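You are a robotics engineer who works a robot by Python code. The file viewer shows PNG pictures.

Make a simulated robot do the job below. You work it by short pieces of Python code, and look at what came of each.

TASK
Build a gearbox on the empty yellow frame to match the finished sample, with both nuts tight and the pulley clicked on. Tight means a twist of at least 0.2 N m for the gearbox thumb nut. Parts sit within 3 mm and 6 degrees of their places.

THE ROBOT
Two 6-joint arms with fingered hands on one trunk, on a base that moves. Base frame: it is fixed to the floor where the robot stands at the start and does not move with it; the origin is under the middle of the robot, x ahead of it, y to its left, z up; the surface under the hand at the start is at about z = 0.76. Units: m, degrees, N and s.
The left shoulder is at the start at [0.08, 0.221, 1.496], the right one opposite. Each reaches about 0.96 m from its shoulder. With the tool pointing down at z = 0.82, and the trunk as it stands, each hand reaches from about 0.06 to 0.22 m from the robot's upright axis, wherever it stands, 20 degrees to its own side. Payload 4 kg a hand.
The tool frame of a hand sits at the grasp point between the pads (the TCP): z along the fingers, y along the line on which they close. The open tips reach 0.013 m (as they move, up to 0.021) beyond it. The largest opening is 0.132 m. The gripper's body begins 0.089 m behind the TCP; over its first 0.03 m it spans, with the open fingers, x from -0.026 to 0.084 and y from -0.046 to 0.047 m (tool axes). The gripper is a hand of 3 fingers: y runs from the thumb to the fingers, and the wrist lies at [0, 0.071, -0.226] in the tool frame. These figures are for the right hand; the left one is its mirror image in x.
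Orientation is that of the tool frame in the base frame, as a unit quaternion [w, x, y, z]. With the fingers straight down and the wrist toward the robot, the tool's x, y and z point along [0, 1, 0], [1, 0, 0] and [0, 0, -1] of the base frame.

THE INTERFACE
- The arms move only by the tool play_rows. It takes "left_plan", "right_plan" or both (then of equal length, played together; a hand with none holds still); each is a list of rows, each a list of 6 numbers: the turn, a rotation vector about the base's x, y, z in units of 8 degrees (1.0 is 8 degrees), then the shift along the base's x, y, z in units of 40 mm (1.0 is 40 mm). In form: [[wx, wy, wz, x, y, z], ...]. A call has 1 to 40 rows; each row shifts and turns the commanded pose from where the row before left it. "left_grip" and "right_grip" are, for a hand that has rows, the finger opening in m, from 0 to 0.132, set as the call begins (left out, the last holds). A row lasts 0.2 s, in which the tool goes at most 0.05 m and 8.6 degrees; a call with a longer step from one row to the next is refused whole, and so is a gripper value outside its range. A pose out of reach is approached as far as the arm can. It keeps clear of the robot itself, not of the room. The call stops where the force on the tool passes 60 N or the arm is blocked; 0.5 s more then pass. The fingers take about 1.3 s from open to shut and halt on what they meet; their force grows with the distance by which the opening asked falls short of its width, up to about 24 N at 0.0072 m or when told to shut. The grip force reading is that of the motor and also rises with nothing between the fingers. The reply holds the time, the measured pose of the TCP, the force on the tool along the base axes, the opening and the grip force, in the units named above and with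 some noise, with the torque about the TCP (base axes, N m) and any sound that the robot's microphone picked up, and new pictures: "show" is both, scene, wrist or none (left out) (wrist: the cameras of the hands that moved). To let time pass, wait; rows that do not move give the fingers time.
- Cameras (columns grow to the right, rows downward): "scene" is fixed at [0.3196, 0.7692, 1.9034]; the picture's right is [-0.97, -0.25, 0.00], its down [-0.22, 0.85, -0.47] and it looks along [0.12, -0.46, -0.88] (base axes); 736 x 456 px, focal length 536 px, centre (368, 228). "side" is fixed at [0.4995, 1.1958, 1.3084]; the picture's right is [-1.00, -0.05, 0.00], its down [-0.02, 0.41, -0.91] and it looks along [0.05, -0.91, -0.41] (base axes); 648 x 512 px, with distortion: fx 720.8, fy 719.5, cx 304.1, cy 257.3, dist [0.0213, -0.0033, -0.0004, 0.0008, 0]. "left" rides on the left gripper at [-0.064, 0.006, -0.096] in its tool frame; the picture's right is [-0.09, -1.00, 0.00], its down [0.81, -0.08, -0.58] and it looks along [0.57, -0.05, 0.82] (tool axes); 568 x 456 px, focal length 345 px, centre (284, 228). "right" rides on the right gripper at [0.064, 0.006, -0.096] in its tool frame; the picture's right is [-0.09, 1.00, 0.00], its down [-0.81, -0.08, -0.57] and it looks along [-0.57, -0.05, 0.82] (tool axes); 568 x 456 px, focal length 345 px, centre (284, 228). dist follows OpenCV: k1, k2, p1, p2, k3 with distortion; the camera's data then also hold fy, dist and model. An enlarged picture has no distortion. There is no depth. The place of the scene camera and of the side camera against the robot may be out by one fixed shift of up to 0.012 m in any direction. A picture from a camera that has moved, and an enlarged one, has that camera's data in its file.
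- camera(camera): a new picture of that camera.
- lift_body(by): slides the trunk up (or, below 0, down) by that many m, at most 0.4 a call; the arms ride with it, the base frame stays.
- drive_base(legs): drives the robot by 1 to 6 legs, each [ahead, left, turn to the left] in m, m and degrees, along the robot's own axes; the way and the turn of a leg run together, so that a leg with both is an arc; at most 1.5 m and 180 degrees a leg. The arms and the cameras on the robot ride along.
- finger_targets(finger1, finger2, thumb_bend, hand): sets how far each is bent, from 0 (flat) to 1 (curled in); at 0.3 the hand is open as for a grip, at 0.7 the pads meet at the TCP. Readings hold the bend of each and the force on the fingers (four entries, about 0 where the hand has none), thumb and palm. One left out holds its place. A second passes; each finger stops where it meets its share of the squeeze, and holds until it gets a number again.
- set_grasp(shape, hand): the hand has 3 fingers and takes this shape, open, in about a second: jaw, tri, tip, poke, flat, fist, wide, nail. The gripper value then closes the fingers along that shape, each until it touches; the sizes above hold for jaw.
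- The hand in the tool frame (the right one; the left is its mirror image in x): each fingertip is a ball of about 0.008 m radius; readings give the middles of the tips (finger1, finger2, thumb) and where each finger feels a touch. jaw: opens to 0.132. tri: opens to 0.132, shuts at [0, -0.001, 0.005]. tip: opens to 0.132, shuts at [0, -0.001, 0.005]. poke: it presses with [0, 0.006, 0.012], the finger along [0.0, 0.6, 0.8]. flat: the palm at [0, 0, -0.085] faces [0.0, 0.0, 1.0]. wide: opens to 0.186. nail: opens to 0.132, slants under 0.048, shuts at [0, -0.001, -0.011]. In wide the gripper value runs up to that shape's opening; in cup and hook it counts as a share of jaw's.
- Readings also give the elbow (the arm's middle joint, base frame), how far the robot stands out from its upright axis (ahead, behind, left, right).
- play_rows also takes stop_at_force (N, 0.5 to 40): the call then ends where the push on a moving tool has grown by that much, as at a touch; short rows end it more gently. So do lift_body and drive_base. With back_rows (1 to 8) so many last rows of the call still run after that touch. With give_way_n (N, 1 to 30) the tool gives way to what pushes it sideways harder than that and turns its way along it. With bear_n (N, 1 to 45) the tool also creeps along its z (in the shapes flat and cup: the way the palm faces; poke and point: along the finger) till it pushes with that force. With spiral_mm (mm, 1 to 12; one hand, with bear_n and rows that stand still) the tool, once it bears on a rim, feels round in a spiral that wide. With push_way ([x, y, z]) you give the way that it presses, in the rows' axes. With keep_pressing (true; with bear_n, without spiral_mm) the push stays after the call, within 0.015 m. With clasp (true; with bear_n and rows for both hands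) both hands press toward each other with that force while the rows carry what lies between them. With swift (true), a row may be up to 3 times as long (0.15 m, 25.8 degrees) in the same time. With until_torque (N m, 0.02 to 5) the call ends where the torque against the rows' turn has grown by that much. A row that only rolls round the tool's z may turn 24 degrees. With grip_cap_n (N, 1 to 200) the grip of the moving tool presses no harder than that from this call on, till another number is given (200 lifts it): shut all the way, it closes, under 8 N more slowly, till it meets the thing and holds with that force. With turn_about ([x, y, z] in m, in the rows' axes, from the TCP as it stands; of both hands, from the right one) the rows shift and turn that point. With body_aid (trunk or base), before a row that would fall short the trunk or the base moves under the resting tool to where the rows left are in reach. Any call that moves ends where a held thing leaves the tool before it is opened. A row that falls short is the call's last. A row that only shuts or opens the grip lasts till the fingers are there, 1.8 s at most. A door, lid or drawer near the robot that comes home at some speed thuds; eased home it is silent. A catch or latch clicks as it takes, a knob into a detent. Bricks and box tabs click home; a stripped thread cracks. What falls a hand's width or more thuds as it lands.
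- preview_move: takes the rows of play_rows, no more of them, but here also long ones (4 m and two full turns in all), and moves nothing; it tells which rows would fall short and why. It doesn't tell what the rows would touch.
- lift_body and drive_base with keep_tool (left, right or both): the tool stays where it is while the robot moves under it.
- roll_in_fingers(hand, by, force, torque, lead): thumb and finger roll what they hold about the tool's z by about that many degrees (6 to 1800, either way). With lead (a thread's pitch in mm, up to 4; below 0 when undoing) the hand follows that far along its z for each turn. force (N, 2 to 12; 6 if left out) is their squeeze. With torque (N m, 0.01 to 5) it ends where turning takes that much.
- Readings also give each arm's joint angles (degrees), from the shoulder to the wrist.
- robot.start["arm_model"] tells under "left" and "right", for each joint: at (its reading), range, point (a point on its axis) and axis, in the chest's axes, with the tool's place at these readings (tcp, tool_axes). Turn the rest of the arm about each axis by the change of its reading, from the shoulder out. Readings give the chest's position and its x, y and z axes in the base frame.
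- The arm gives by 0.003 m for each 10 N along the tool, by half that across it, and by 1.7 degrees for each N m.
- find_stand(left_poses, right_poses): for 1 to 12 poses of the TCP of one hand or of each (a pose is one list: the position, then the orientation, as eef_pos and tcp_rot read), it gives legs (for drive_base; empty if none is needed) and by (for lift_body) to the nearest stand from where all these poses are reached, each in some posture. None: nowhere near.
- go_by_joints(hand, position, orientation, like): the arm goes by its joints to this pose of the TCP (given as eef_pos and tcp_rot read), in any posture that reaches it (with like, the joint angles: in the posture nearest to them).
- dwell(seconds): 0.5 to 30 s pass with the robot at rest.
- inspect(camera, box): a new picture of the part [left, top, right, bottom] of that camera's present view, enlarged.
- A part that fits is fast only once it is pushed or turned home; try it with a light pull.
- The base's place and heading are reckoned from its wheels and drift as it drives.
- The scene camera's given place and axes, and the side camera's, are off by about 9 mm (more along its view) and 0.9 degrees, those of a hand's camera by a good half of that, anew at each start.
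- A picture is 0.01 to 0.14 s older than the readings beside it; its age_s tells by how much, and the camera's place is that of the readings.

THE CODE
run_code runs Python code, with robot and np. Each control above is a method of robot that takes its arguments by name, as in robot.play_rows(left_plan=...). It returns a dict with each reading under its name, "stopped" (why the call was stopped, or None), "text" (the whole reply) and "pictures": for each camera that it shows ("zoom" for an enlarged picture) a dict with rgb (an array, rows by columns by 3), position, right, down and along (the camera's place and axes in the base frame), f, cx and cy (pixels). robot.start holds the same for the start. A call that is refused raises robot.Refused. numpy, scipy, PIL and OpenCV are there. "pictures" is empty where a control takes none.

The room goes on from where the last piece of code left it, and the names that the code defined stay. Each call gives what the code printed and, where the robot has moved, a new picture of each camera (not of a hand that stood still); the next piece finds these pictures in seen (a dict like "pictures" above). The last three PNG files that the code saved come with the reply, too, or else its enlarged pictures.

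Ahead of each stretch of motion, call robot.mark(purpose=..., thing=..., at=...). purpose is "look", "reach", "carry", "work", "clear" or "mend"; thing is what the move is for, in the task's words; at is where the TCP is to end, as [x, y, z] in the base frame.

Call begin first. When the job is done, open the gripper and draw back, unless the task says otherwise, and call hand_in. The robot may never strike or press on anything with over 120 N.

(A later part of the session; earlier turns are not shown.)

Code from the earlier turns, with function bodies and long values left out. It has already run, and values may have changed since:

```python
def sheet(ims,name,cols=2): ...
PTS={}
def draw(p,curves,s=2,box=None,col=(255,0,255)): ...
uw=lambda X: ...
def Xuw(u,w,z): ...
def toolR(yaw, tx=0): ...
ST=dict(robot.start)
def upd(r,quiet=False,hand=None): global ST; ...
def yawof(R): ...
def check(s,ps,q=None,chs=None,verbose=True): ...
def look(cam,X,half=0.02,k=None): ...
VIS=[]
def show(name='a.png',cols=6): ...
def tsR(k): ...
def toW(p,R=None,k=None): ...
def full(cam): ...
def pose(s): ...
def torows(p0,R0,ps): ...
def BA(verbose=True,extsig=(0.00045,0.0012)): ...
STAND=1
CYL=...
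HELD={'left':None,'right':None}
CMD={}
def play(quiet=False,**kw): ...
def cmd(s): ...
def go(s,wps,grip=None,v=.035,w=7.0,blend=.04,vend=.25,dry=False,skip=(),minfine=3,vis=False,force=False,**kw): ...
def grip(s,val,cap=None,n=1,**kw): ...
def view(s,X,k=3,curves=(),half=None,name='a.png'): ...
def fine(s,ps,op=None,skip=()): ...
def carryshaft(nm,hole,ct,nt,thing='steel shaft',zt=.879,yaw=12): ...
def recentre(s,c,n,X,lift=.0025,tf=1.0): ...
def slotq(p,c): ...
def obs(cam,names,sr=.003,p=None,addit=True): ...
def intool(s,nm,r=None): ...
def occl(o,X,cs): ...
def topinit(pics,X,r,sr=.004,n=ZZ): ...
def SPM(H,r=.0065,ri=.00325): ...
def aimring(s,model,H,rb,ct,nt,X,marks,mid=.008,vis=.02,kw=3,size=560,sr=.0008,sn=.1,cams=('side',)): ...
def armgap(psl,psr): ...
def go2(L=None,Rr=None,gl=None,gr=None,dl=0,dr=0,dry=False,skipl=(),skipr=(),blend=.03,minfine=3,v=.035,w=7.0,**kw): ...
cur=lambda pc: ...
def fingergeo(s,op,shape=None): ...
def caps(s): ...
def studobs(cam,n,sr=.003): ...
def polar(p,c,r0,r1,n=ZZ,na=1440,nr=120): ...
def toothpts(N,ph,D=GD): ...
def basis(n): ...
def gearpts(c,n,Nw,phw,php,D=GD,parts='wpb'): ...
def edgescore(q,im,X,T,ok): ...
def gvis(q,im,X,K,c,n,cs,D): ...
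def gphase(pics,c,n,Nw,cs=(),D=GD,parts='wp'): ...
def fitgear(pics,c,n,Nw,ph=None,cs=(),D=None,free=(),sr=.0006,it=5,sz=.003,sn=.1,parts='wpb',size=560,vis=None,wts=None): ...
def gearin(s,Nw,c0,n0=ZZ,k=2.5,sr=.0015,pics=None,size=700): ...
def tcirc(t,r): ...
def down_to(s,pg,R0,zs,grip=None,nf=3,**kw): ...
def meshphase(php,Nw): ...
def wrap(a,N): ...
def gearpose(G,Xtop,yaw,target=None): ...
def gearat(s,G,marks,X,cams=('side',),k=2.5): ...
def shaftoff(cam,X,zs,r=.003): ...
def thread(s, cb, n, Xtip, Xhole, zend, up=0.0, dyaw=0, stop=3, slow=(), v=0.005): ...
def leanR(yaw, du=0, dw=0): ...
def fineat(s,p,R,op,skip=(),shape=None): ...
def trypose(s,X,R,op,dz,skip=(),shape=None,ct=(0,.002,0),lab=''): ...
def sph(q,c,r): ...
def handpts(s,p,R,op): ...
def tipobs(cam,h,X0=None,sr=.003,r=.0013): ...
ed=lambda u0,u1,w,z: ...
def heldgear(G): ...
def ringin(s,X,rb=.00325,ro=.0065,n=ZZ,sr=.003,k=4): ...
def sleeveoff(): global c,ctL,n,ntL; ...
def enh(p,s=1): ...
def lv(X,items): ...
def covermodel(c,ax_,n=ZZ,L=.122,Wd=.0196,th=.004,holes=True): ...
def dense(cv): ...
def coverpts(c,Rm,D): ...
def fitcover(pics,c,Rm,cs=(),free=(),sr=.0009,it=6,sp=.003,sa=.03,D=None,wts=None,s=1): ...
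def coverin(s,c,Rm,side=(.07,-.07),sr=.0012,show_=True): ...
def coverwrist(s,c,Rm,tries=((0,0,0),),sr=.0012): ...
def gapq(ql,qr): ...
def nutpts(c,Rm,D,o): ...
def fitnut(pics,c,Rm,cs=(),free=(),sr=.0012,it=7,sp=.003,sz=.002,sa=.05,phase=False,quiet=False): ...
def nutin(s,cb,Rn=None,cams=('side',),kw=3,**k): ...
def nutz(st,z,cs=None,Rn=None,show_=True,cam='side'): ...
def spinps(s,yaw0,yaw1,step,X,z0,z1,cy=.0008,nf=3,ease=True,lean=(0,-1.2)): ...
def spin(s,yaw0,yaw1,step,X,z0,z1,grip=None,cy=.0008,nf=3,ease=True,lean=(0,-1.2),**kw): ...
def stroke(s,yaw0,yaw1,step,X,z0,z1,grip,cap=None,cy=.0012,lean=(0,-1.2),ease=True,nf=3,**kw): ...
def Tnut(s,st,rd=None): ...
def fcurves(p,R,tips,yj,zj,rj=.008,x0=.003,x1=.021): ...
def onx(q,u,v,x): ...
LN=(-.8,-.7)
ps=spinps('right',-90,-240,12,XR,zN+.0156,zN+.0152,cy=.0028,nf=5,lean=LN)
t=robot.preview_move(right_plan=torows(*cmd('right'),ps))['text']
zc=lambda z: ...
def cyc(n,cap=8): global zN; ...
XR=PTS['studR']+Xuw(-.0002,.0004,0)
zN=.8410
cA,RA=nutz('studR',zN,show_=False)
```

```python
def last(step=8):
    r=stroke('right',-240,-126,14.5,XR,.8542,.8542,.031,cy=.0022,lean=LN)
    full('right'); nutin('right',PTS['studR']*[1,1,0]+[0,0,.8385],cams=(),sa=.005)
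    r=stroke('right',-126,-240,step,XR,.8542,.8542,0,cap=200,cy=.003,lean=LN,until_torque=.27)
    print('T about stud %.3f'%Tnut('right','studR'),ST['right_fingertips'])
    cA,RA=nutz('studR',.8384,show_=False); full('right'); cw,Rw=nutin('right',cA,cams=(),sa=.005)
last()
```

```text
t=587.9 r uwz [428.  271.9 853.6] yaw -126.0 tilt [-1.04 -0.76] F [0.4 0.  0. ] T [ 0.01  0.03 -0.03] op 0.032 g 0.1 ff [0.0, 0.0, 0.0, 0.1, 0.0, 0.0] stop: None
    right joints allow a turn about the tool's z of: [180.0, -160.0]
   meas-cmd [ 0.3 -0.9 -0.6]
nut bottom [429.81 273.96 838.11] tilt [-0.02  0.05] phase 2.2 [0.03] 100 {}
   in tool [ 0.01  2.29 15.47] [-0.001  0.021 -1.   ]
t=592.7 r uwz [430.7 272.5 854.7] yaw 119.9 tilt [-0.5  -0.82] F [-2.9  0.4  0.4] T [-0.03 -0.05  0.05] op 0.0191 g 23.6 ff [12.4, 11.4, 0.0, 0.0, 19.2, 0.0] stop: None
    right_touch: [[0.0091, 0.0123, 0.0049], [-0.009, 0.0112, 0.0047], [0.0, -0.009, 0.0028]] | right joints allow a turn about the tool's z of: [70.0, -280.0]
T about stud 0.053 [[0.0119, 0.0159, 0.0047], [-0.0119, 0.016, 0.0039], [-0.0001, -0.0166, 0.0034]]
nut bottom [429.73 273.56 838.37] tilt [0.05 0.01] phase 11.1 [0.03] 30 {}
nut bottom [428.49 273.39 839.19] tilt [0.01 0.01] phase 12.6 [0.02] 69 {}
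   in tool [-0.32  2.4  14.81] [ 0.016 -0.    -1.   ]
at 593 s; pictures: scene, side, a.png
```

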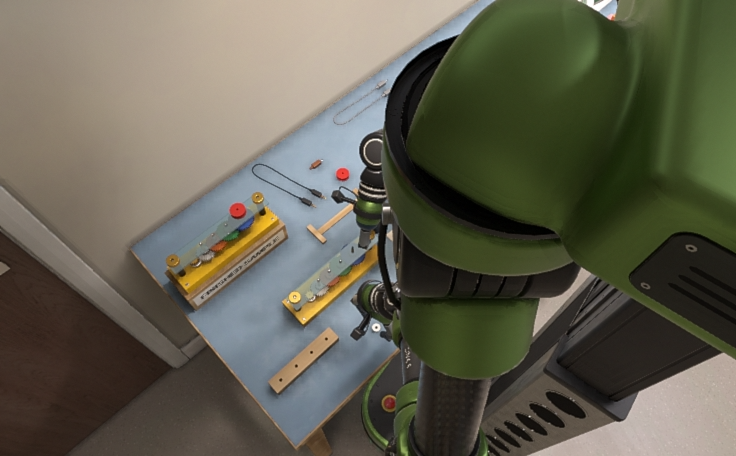

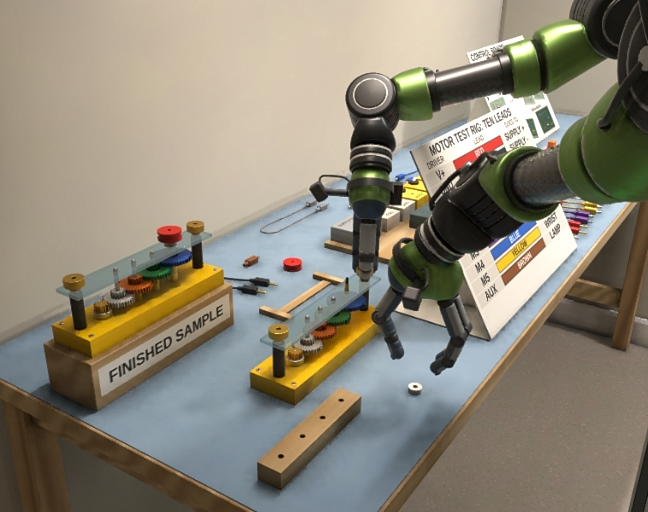

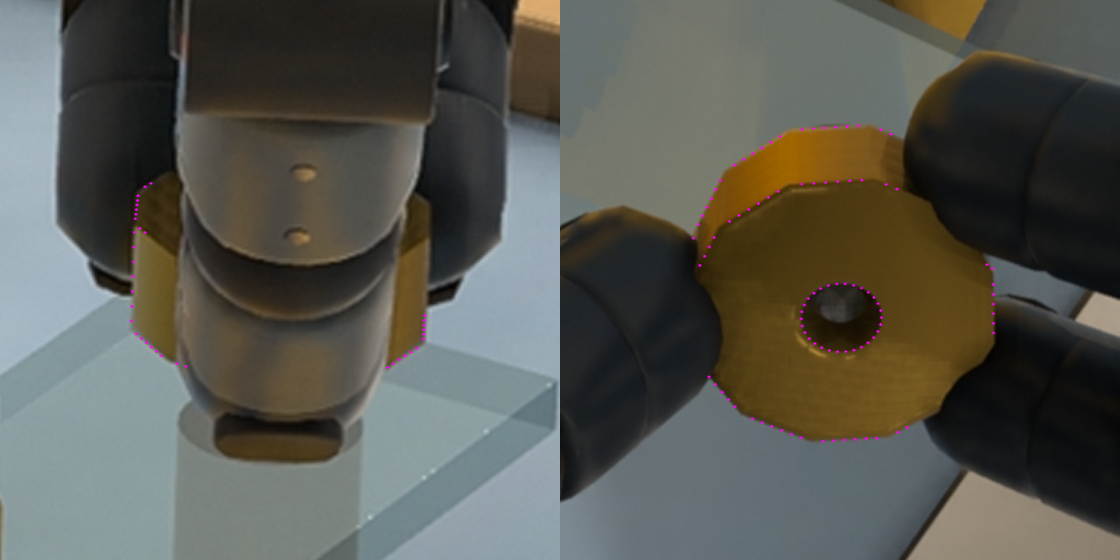

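```python
r=stroke('right',-240,-160,13.5,XR,.8542,.8542,.031,cy=.0022,lean=LN)
r=stroke('right',-160,-240,3.5,XR,.8542,.8542,0,cap=200,cy=.003,lean=LN,ease=False,until_torque=.27)
print('T about stud %.3f'%Tnut('right','studR'),ST['right_fingertips'])
cA,RA=nutz('studR',.8384,show_=False); full('right'); cw,Rw=nutin('right',cA,cams=(),sa=.005)
```

```text
t=595.7 r uwz [428.  270.6 855.1] yaw -160.1 tilt [-1.08 -0.52] F [-0.2  0.  -0.7] T [ 0.02 -0.01  0.01] op 0.0302 g 0.1 ff [0.0, 0.0, 0.0, 0.1, 0.0, 0.0] stop: None
    right joints allow a turn about the tool's z of: [150.0, -200.0]
   meas-cmd [-0.8 -1.3  0.9]
t=604.3 r uwz [433.3 274.7 854. ] yaw 127.7 tilt [-0.65 -0.72] F [-0.3  1.7 -0.5] T [-0.03 -0.04  0.22] op 0.0185 g 23.8 ff [14.3, 14.2, 0.1, 0.0, 21.5, 0.0] stop: stopped in row 23 (right hand): the torque grew by the amount asked; the commanded pose is now the measured one
    right_touch: [[0.0072, 0.0104, 0.0044], [-0.0085, 0.0129, 0.0056], [-0.0007, -0.0104, 0.0029]] | right joints allow a turn about the tool's z of: [80.0, -270.0] | stopped in row 23 (right hand): the torque grew by the amount asked; the commanded pose is now the measured one
T about stud 0.214 [[0.0124, 0.0125, 0.0038], [-0.0119, 0.0167, 0.0046], [0.0, -0.0158, 0.0024]]
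nut bottom [429.8  273.68 838.26] tilt [-0.07 -0.13] phase 21.3 [0.03] 20 {}
nut bottom [429.56 274.2  838.38] tilt [0. 0.] phase 21.9 [0.03] 63 {}
   in tool [-2.79  2.5  15.3 ] [ 0.017 -0.002 -1.   ]
at 604 s; pictures: scene, right, side, a.png
```

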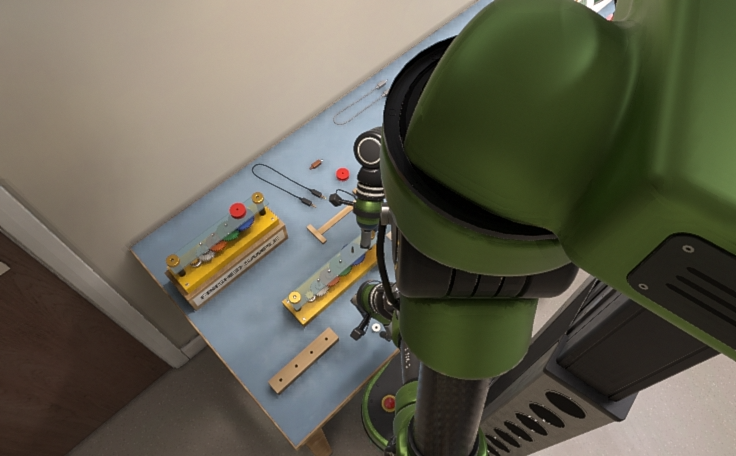

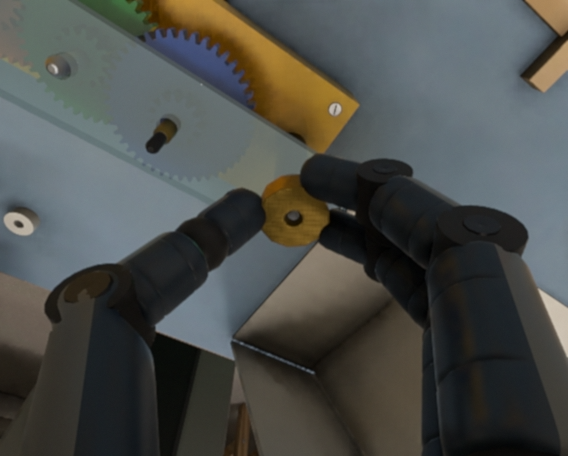

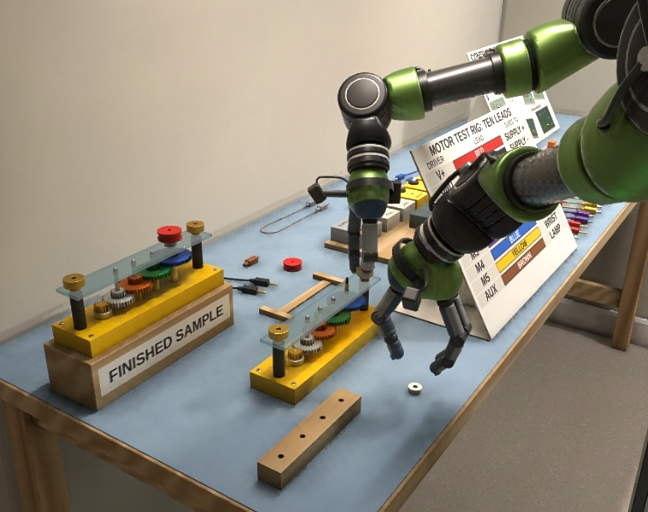

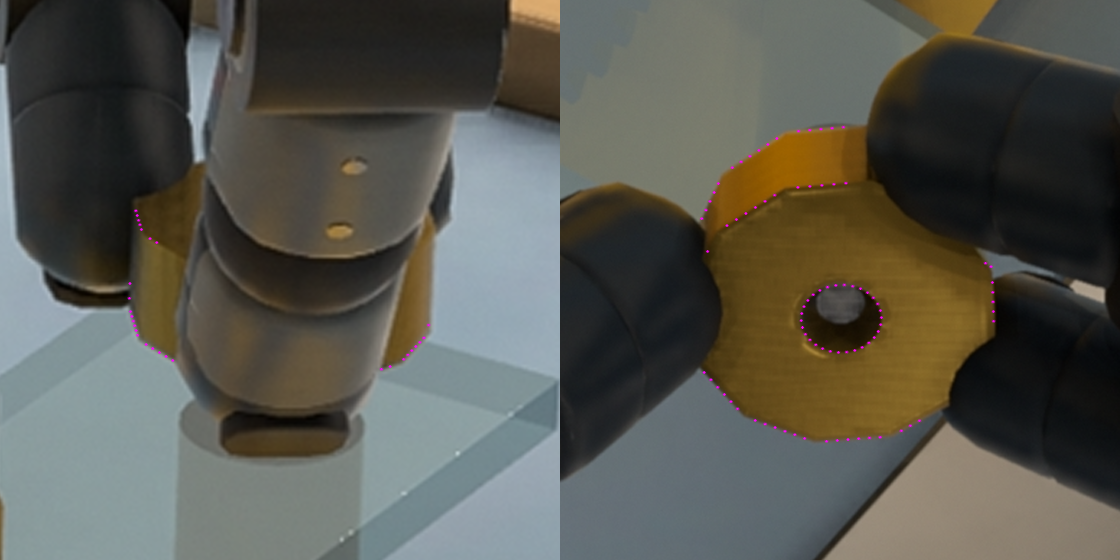

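```python
y0=yawof(pose('right')[1])-360
ps=spinps('right',y0,-244,2,XR,.8542,.8542,cy=.003,lean=LN,ease=False,nf=4); fine('right',ps,.02,('studR','sl2s','cover','blueW','blueP')); check('right',ps)
r=play(right_plan=torows(*cmd('right'),ps),until_torque=.16)
print('T about stud %.3f'%Tnut('right','studR'),ST['right_fingertips'])
r=upd(robot.dwell(seconds=.5),hand='right'); print('T about stud %.3f'%Tnut('right','studR'))
cA,RA=nutz('studR',.8384,show_=False); full('right'); cw,Rw=nutin('right',cA,cams=(),sa=.005)
```

```text
near (mm,row): {'h4s': (13, 5), 'sign': (15, 5), 'spXs': (35, 5), 'greenW': (46, 5), 'h3s': (51, 5)}
right 6 rows; unreachable [] clear {'sign': (0.015, 5), 'sample': (0.132, 0), 'wall': (0.321, 0), 'col': (0.058, 5)} 
   q end [-22.  -6.   0.  81.  42. -74.  84.] J4min 79 J6 -80..-74 |J7|max 84
t=607.3 r uwz [433.1 275.3 854.3] yaw 116.6 tilt [-0.99 -0.82] F [2.1 5.2 0.3] T [-0.02 -0.05  0.28] op 0.0184 g 24.5 ff [16.9, 14.5, 0.0, 0.1, 22.2, 0.0] stop: None
    right_touch: [[0.0077, 0.0106, 0.0055], [-0.0083, 0.0128, 0.0047], [-0.0006, -0.0108, 0.0029]] | right joints allow a turn about the tool's z of: [60.0, -280.0]
T about stud 0.266 [[0.0115, 0.0133, 0.0048], [-0.0119, 0.0167, 0.0046], [0.0, -0.0158, 0.0024]]
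t=607.8 r uwz [433.1 275.3 854.3] yaw 116.5 tilt [-1.14 -0.86] F [ 2.3  6.1 -0.4] T [-0.02 -0.03  0.28] op 0.0183 g 24.0 ff [17.0, 14.8, 0.0, 0.1, 21.9, 0.0] stop: None
    left_mean force: [-0.33, 0.53, -0.02] | right_mean force: [6.44, -1.07, -0.11] | right_touch: [[0.0061, 0.0117, 0.0054], [-0.0093, 0.0128, 0.0054], [0.0, -0.0105, 0.0034]]
T about stud 0.263
nut bottom [429.62 273.39 838.36] tilt [-0.01 -0.01] phase 10.3 [0.03] 28 {}
nut bottom [429.06 273.41 839.07] tilt [-0.  0.] phase 15.9 [0.02] 64 {}
   in tool [-2.95  2.58 15.69] [ 0.022 -0.011 -1.   ]
at 608 s; pictures: scene, right, side, a.png
```

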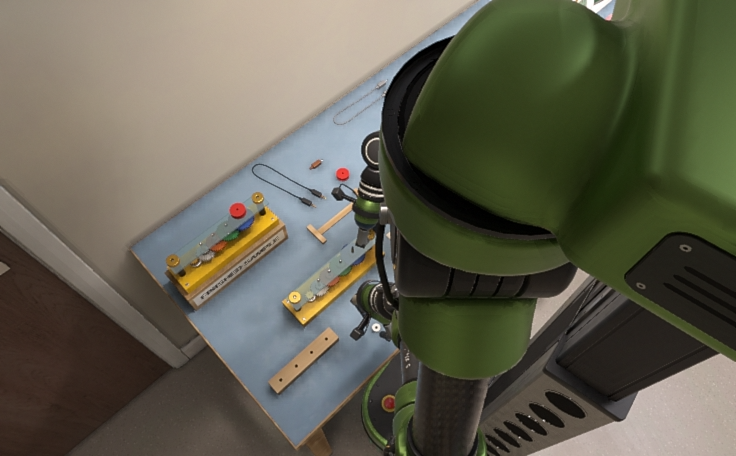

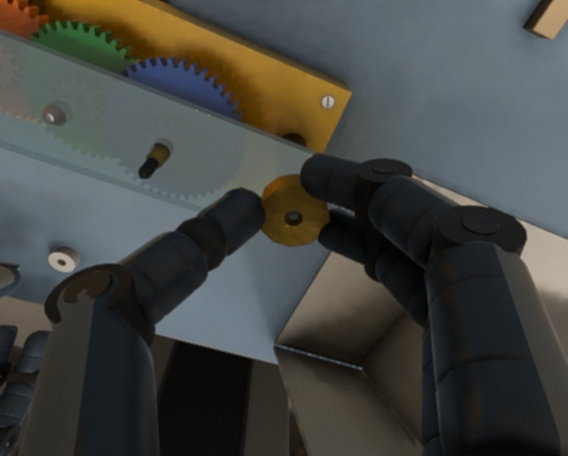

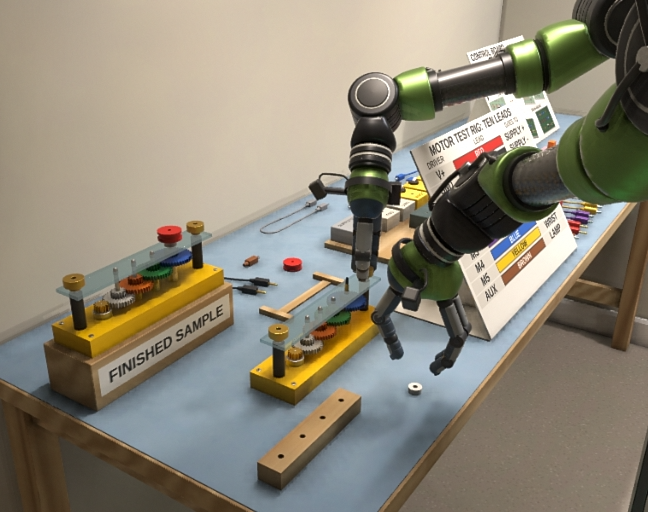

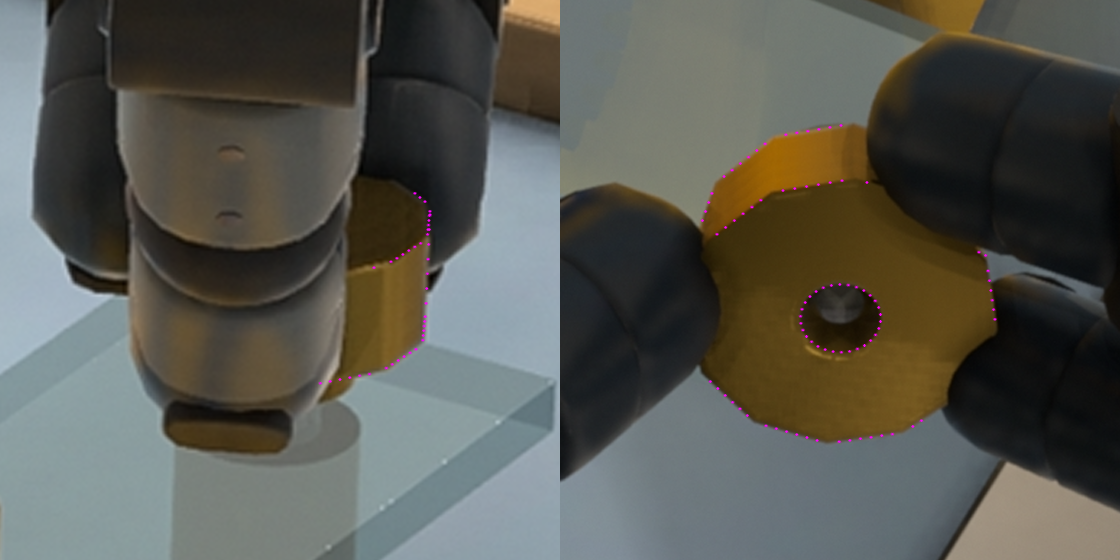

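```python
ps=spinps('right',-244,-250,2,XR,.8542,.8542,cy=.003,lean=LN,ease=False,nf=3); fine('right',ps,.02,('studR','sl2s','cover','blueW','blueP')); check('right',ps)
r=play(right_plan=torows(*cmd('right'),ps),until_torque=.12)
print('T about stud %.3f'%Tnut('right','studR'),ST['right_fingertips'])
full('right'); cw,Rw=nutin('right',cA,cams=(),sa=.005)
CYL['nutR']=(PTS['studR']*[1,1,0]+[0,0,.8527],.013)
for dz in(0,-.045,-.09):
  for yaw in(-120,-90,-60,-30,0,30,60,90): trypose('right',PTS['red']*[1,1,0]+[0,0,.770],toolR(yaw),.044,dz,shape='tip',ct=(0,.002,.005),lab='  R red dz %.3f %4d'%(dz,yaw))
for s in('left','right'):
  for yaw in(-180,-150,-30,-15,0,15,30,150): trypose(s,PTS['h4']*[1,1,0]+[0,0,.857],toolR(yaw),.042,0,shape='tip',ct=(0,.002,.005),skip=('h4s','cover','blueW','blueP'),lab='  %s h4 %4d'%(s,yaw))
```

```text
near (mm,row): {'sign': (11, 2), 'h4s': (11, 2), 'spXs': (34, 2), 'greenW': (46, 2), 'h3s': (50, 2)}
right 3 rows; unreachable [] clear {'sign': (0.012, 2), 'sample': (0.136, 0), 'wall': (0.328, 2), 'col': (0.053, 2)} 
   q end [-23.  -7.   0.  82.  42. -70.  89.] J4min 81 J6 -73..-70 |J7|max 89
t=609.0 r uwz [432.2 275.1 853.6] yaw 110.1 tilt [-1.04 -1.08] F [ 1.7 10.6  0.5] T [ 0.01 -0.06  0.21] op 0.0178 g 24.4 ff [13.7, 16.2, 0.1, 0.0, 19.2, 0.1] stop: None
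    right_touch: [[0.0063, 0.009, 0.0039], [-0.01, 0.0138, 0.0052], [-0.002, -0.0099, 0.0025]] | right joints allow a turn about the tool's z of: [60.0, -290.0]
T about stud 0.187 [[0.012, 0.0119, 0.0035], [-0.012, 0.018, 0.0058], [0.0, -0.0158, 0.0024]]
nut bottom [428.47 273.19 837.74] tilt [-0.01 -0.01] phase 15.6 [0.01] 62 {}
   in tool [-4.47  2.76 15.79] [ 0.025 -0.009 -1.   ]
  R red dz 0.000 -120 X J4 2 J6 -76 J7 -26 {} {'rig': 39, 'sign': 125, 'cover': 128}
  R red dz 0.000  -90 X J4 28 J6 -76 J7 -51 {} {'rig': 34, 'sign': 112, 'cover': 134}
  R red dz 0.000  -60 X J4 27 J6 -58 J7 -68 {} {'rig': 41, 'sign': 119, 'cover': 146}
  R red dz 0.000  -30  J4 24 J6 -37 J7 -82 {} {'rig': 62, 'sign': 134, 'cover': 145}
  R red dz 0.000    0  J4 36 J6 -20 J7 -127 {} {'rig': 57, 'sign': 129, 'wall': 141}
  R red dz 0.000   30  J4 37 J6 -18 J7 135 {} {'rig': 49, 'sign': 134, 'wall': 146}
  R red dz 0.000   60  J4 26 J6 -36 J7 86 {} {'rig': 37, 'wall': 131, 'sign': 146}
  R red dz 0.000   90 X J4 4 J6 -66 J7 -172 {'wall': 47} {'rig': 38, 'wall': 118, 'sign': 148}
  R red dz -0.045 -120 X J4 2 J6 -79 J7 -27 {} {'rig': 39, 'sign': 125, 'cover': 128}
  R red dz -0.045  -90 X J4 7 J6 -70 J7 -44 {} {'rig': 34, 'sign': 112, 'cover': 134}
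  R red dz -0.045  -60  J4 38 J6 -65 J7 -73 {} {'rig': 41, 'sign': 119, 'cover': 146}
  R red dz -0.045  -30  J4 50 J6 -48 J7 -101 {'sign': 42} {'rig': 62, 'sign': 134, 'cover': 145}
  R red dz -0.045    0  J4 56 J6 -30 J7 -143 {'sign': 33} {'rig': 57, 'sign': 129, 'wall': 141}
  R red dz -0.045   30  J4 56 J6 -29 J7 149 {'sign': 35} {'rig': 49, 'sign': 134, 'wall': 146}
  R red dz -0.045   60  J4 51 J6 -46 J7 104 {'sign': 42} {'rig': 37, 'wall': 131, 'sign': 146}
  R red dz -0.045   90  J4 40 J6 -63 J7 76 {} {'rig': 38, 'wall': 118, 'sign': 148}
  R red dz -0.090 -120  J4 29 J6 -95 J7 -33 {} {'rig': 39, 'sign': 125, 'cover': 128}
  R red dz -0.090  -90  J4 44 J6 -88 J7 -58 {'sign': 47} {'rig': 34, 'sign': 112, 'cover': 134}
  R red dz -0.090  -60  J4 56 J6 -73 J7 -82 {'sign': 18} {'rig': 41, 'sign': 119, 'cover': 146}
  R red dz -0.090  -30  J4 65 J6 -55 J7 -109 {'sign': 8} {'rig': 62, 'sign': 134, 'cover': 145}
  R red dz -0.090    0  J4 69 J6 -39 J7 -149 {'sign': 5} {'rig': 57, 'sign': 129, 'wall': 141}
  R red dz -0.090   30  J4 70 J6 -38 J7 155 {'sign': 6} {'rig': 49, 'sign': 134, 'wall': 146}
  R red dz -0.090   60  J4 65 J6 -53 J7 113 {'sign': 6} {'rig': 37, 'wall': 131, 'sign': 146}
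  R red dz -0.090   90  J4 57 J6 -72 J7 85 {'sign': 23} {'rig': 38, 'wall': 118, 'sign': 148}
  left h4 -180  J4 66 J6 -112 J7 22 {'sign': 49} {'h3s': 24, 'nutR': 27, 'spXs': 28}
  left h4 -150  J4 70 J6 -103 J7 46 {} {'h3s': 15, 'nutR': 24, 'greenP': 26}
  left h4  -30  J4 88 J6 -36 J7 170 {'col': 38} {'h3s': 15, 'nutR': 24, 'greenP': 26}
  left h4  -15  J4 88 J6 -38 J7 -160 {'col': 40} {'h3s': 22, 'nutR': 26, 'spXs': 28}
  left h4    0  J4 87 J6 -44 J7 -134 {'col': 43} {'h3s': 24, 'nutR': 26, 'spXs': 28}
  left h4   15  J4 86 J6 -54 J7 -115 {'col': 46} {'nutR': 19, 'h3s': 24, 'spXs': 28}
  left h4   30  J4 84 J6 -64 J7 -100 {'sign': 42, 'col': 49} {'nutR': 12, 'studR': 22, 'h3s': 24}
  left h4  150  J4 65 J6 -114 J7 -4 {'sign': 32} {'nutR': 11, 'studR': 22, 'h3s': 23}
  right h4 -180  J4 63 J6 -104 J7 42 {} {'nutR': 27, 'h3s': 28, 'greenP': 34}
  right h4 -150  J4 59 J6 -111 J7 17 {} {'h3s': 15, 'nutR': 24, 'greenP': 26}
  right h4  -30  J4 75 J6 -80 J7 -81 {'sign': 33} {'h3s': 15, 'nutR': 24, 'greenP': 26}
  right h4  -15  J4 78 J6 -70 J7 -93 {'sign': 34} {'h3s': 22, 'greenP': 29, 'nutR': 31}
  right h4    0  J4 81 J6 -60 J7 -106 {'sign': 43} {'nutR': 27, 'h3s': 28, 'greenP': 34}
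  right h4   15  J4 83 J6 -50 J7 -122 {} {'nutR': 19, 'studR': 29, 'sl2s': 32}
  right h4   30  J4 84 J6 -42 J7 -143 {'sign': 48} {'nutR': 12, 'studR': 22, 'h3s': 26}
  right h4  150  J4 70 J6 -91 J7 65 {} {'nutR': 11, 'studR': 22, 'sl2s': 26}
at 609 s; pictures: scene, right, side, a.png
```

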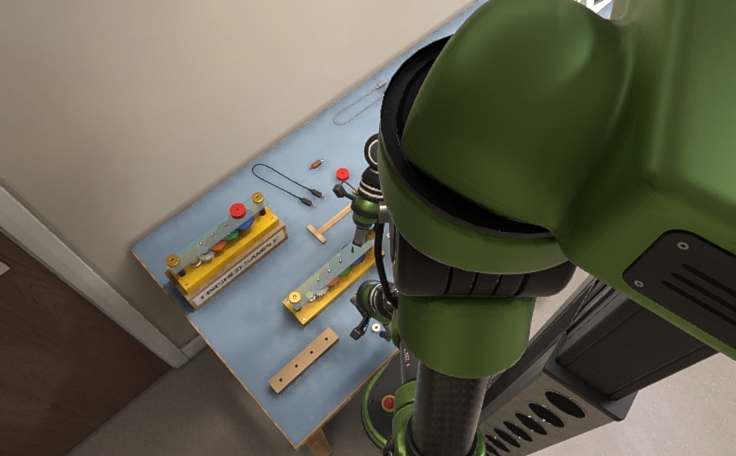

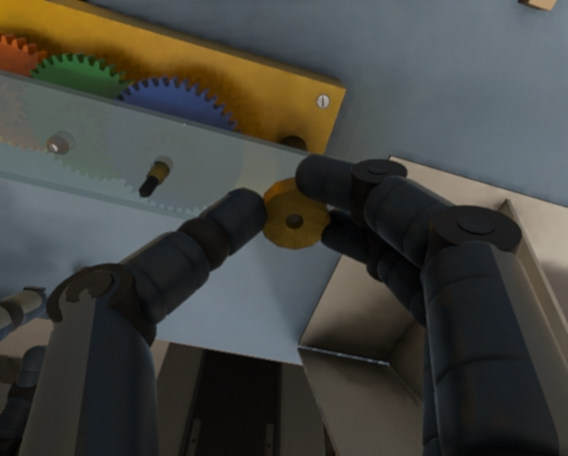

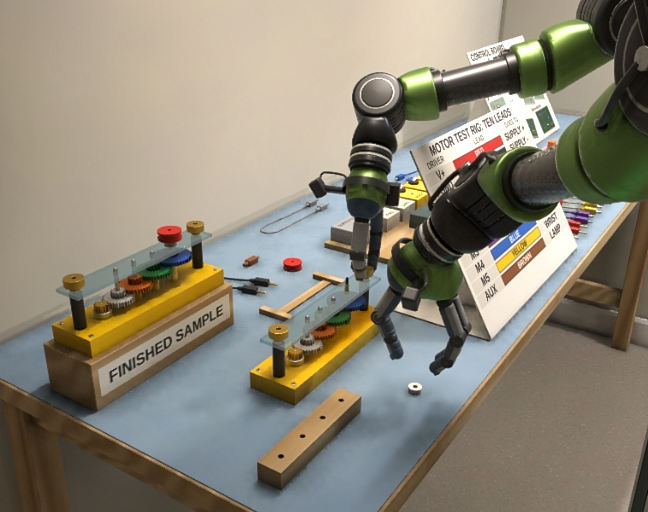

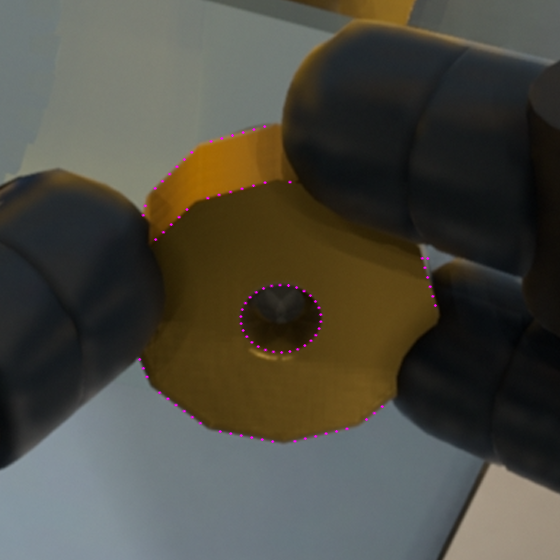

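```python
RP=toolR(45); pP=PTS['red']*[1,1,0]+[0,0,.7594+.0152]-RP@np.array([0,.002,0])
p,R=cmd('right'); wR=[(p+[0,0,.03],toolR(122)),(Xuw(.415,.35,.895),toolR(105)),(Xuw(.345,.455,.86),toolR(55)),(pP+[0,0,.04],RP)]
go('right',wR,grip=.042,dry=True,skip=('studR','nutR','sl2s','cover','blueW','blueP'),blend=.03)
robot.mark(purpose='clear',thing='gearbox thumb nut',at=[float(x) for x in p+[0,0,.03]])
grip('right',.032); CMD['right']=(lambda pr:(np.linalg.inv(tsR(STAND))@(pr[0]-toW(np.zeros(3))),np.linalg.inv(tsR(STAND))@pr[1]))((p,R)); print(uw(cmd('right')[0]-p)*1e3)
robot.mark(purpose='reach',thing='pulley',at=[float(x) for x in pP])
go('right',wR,skip=('studR','nutR','sl2s','cover','blueW','blueP'),blend=.03)
cA,RA=nutz('studR',.8384,show_=False); cn,Rn=nutz('studL',.8384,show_=False); show('b.png',2)
view('right',PTS['red'],k=3)
```

```text
right 15 rows; unreachable [] clear {'sign': (0.017, 0), 'sample': (0.123, 3), 'wall': (0.143, 14), 'col': (0.053, 0)} 
   q end [ -2.  12.   0.  53.  37. -35. 122.] J4min 53 J6 -81..-35 |J7|max 122
   near (mm,row): {'h4s': (6, 0), 'sign': (16, 0), 'spXs': (31, 0), 'greenW': (40, 0), 'h3s': (43, 0)}
t=611.2 r uwz [432.4 275.2 853.6] yaw 110.2 tilt [-0.73 -1.22] F [-0.2 -0.9  0.2] T [-0.01  0.02  0.01] op 0.0316 g 0.1 ff [0.0, 0.1, 0.0, 0.0, 0.0, 0.0] stop: None
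    left_mean force: [-0.07, -0.01, 0.03] | right_mean force: [0.62, -0.86, -0.61] | right joints allow a turn about the tool's z of: [60.0, -290.0]
   meas-cmd [ 0.   2.2 -0.6]
   tips [[11.5, 24.3, 6.4], [-11.9, 23.7, 5.6], [0.3, -24.7, 3.8]]
[-0.  0.  0.]
right 15 rows; unreachable [] clear {'sign': (0.017, 0), 'sample': (0.123, 3), 'wall': (0.143, 14), 'col': (0.054, 0)} 
   q end [ -2.  12.   0.  52.  37. -35. 122.] J4min 52 J6 -81..-35 |J7|max 122
   near (mm,row): {'h4s': (9, 0), 'sign': (16, 0), 'spXs': (32, 0), 'greenW': (43, 0), 'h3s': (47, 0)}
t=614.8 r uwz [329.2 478.5 814.5] yaw 45.3 tilt [0.18 0.11] F [-0.2  0.7  0.4] T [-0.    0.04 -0.02] op 0.0321 g 0.0 ff [0.0, 0.0, 0.0, 0.0, 0.0, 0.0] stop: None
    right joints allow a turn about the tool's z of: [20.0, -70.0]
   meas-cmd [-0.6 -1.  -0.1]
   miss [ 0.1 -1.3 -0. ] q [-1.9, 11.3, 0.0, 54.0, 36.6, -36.2, 122.1]
nut bottom [429.74 273.58 838.31] tilt [-0.05 -0.09] phase 17.1 [0.03] 105 {}
nut bottom [647.73 273.04 838.41] tilt [-0.18 -0.16] phase 14.6 [0.04] 103 {}
at 615 s; pictures: scene, right, side, b.png, a.png
```

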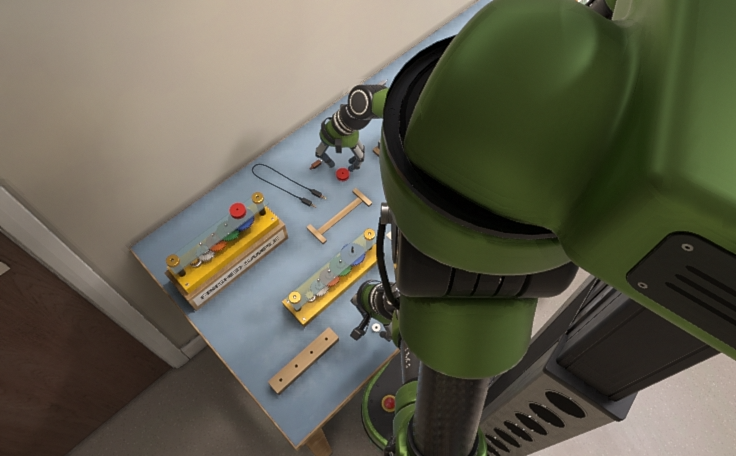

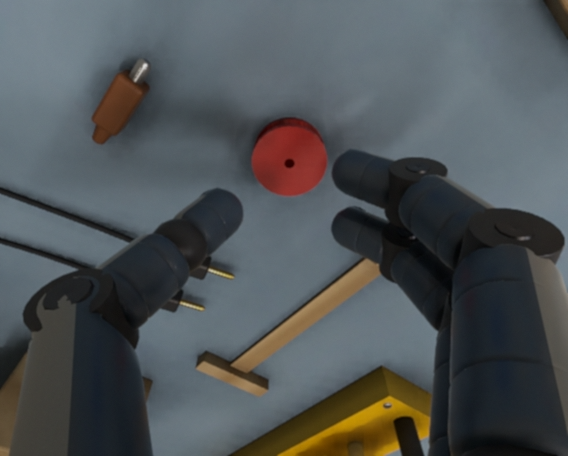

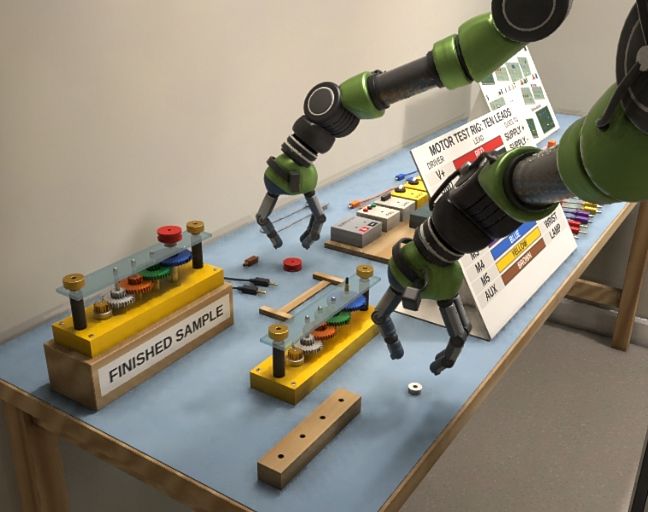

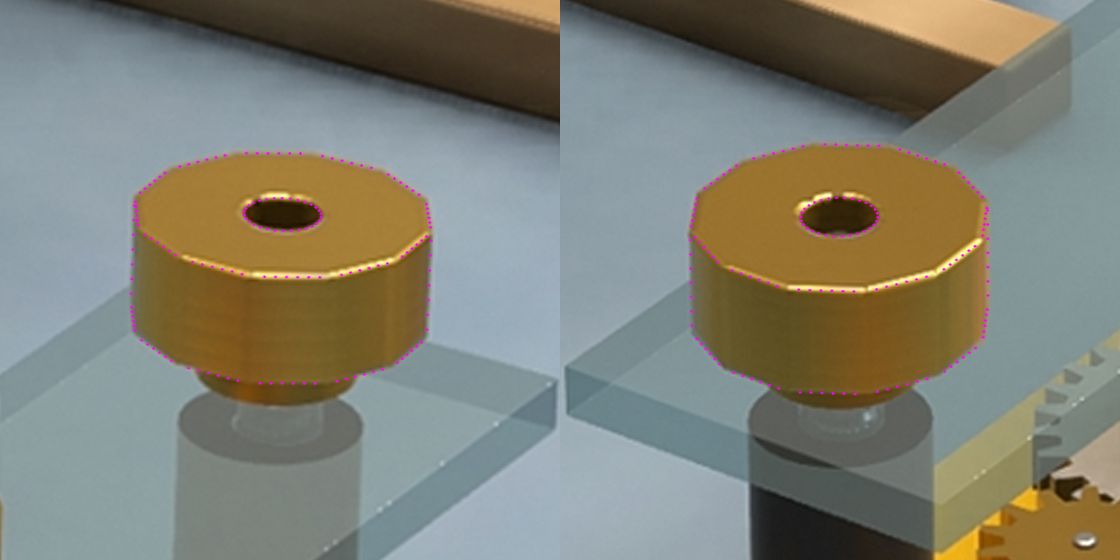

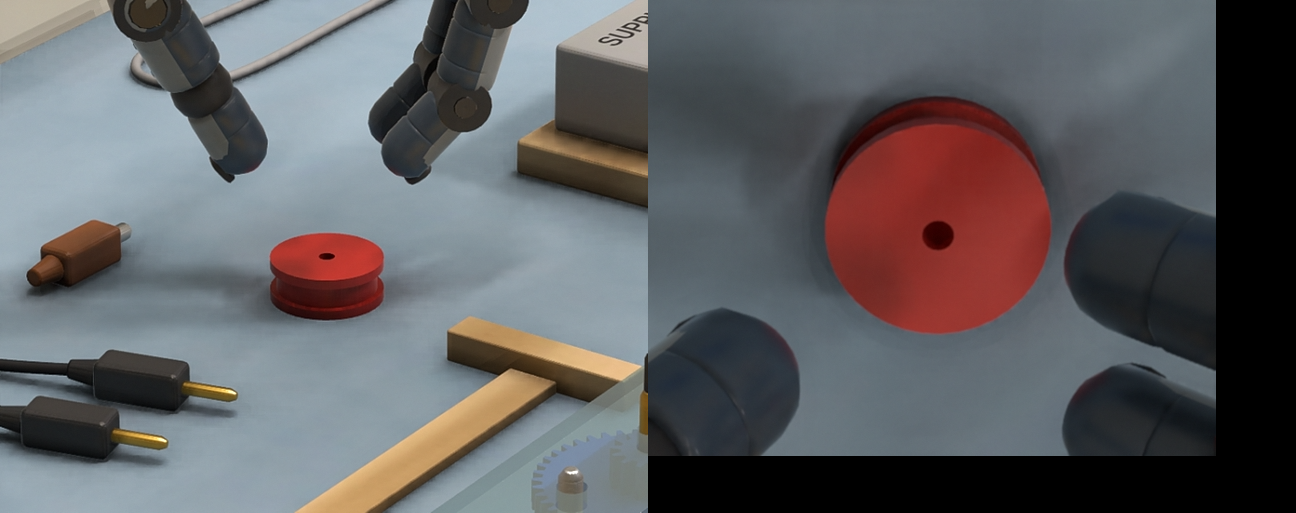

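```python
a=look('side',PTS['Sred']-[0,0,.014],k=6); sheet([draw(a,[],s=2)],'b.png',1)
full('left'); obs('left',['scFR'],.003); VIS.clear(); BA(verbose=False)
cC,nC=ringin('left',PTS['spD']*[1,1,0]+[0,0,.7668],rb=.0032,ro=.009); print(ST['left_fingertips'])
p,R=pose('left'); print(dict(list(fineat('left',p,R,.132,shape='tip').items())[:4]))
```

```text
scFR not in view
top [547.9 126.3 766.3] tilt [-0.29 -0.21] in tool [ 4.42 -1.12 52.46] [ 0.006 -0.004 -1.   ] grip point [ 4.41 -1.07 58.26]
[[-0.0121, 0.0271, 0.0048], [0.0116, 0.0278, 0.0052], [0.0004, -0.0285, 0.0052]]
{'orangeW': 45, 'cover': 48, 'whiteW': 50, 'greenW': 53}
at 615 s; pictures: b.png, a.png
```

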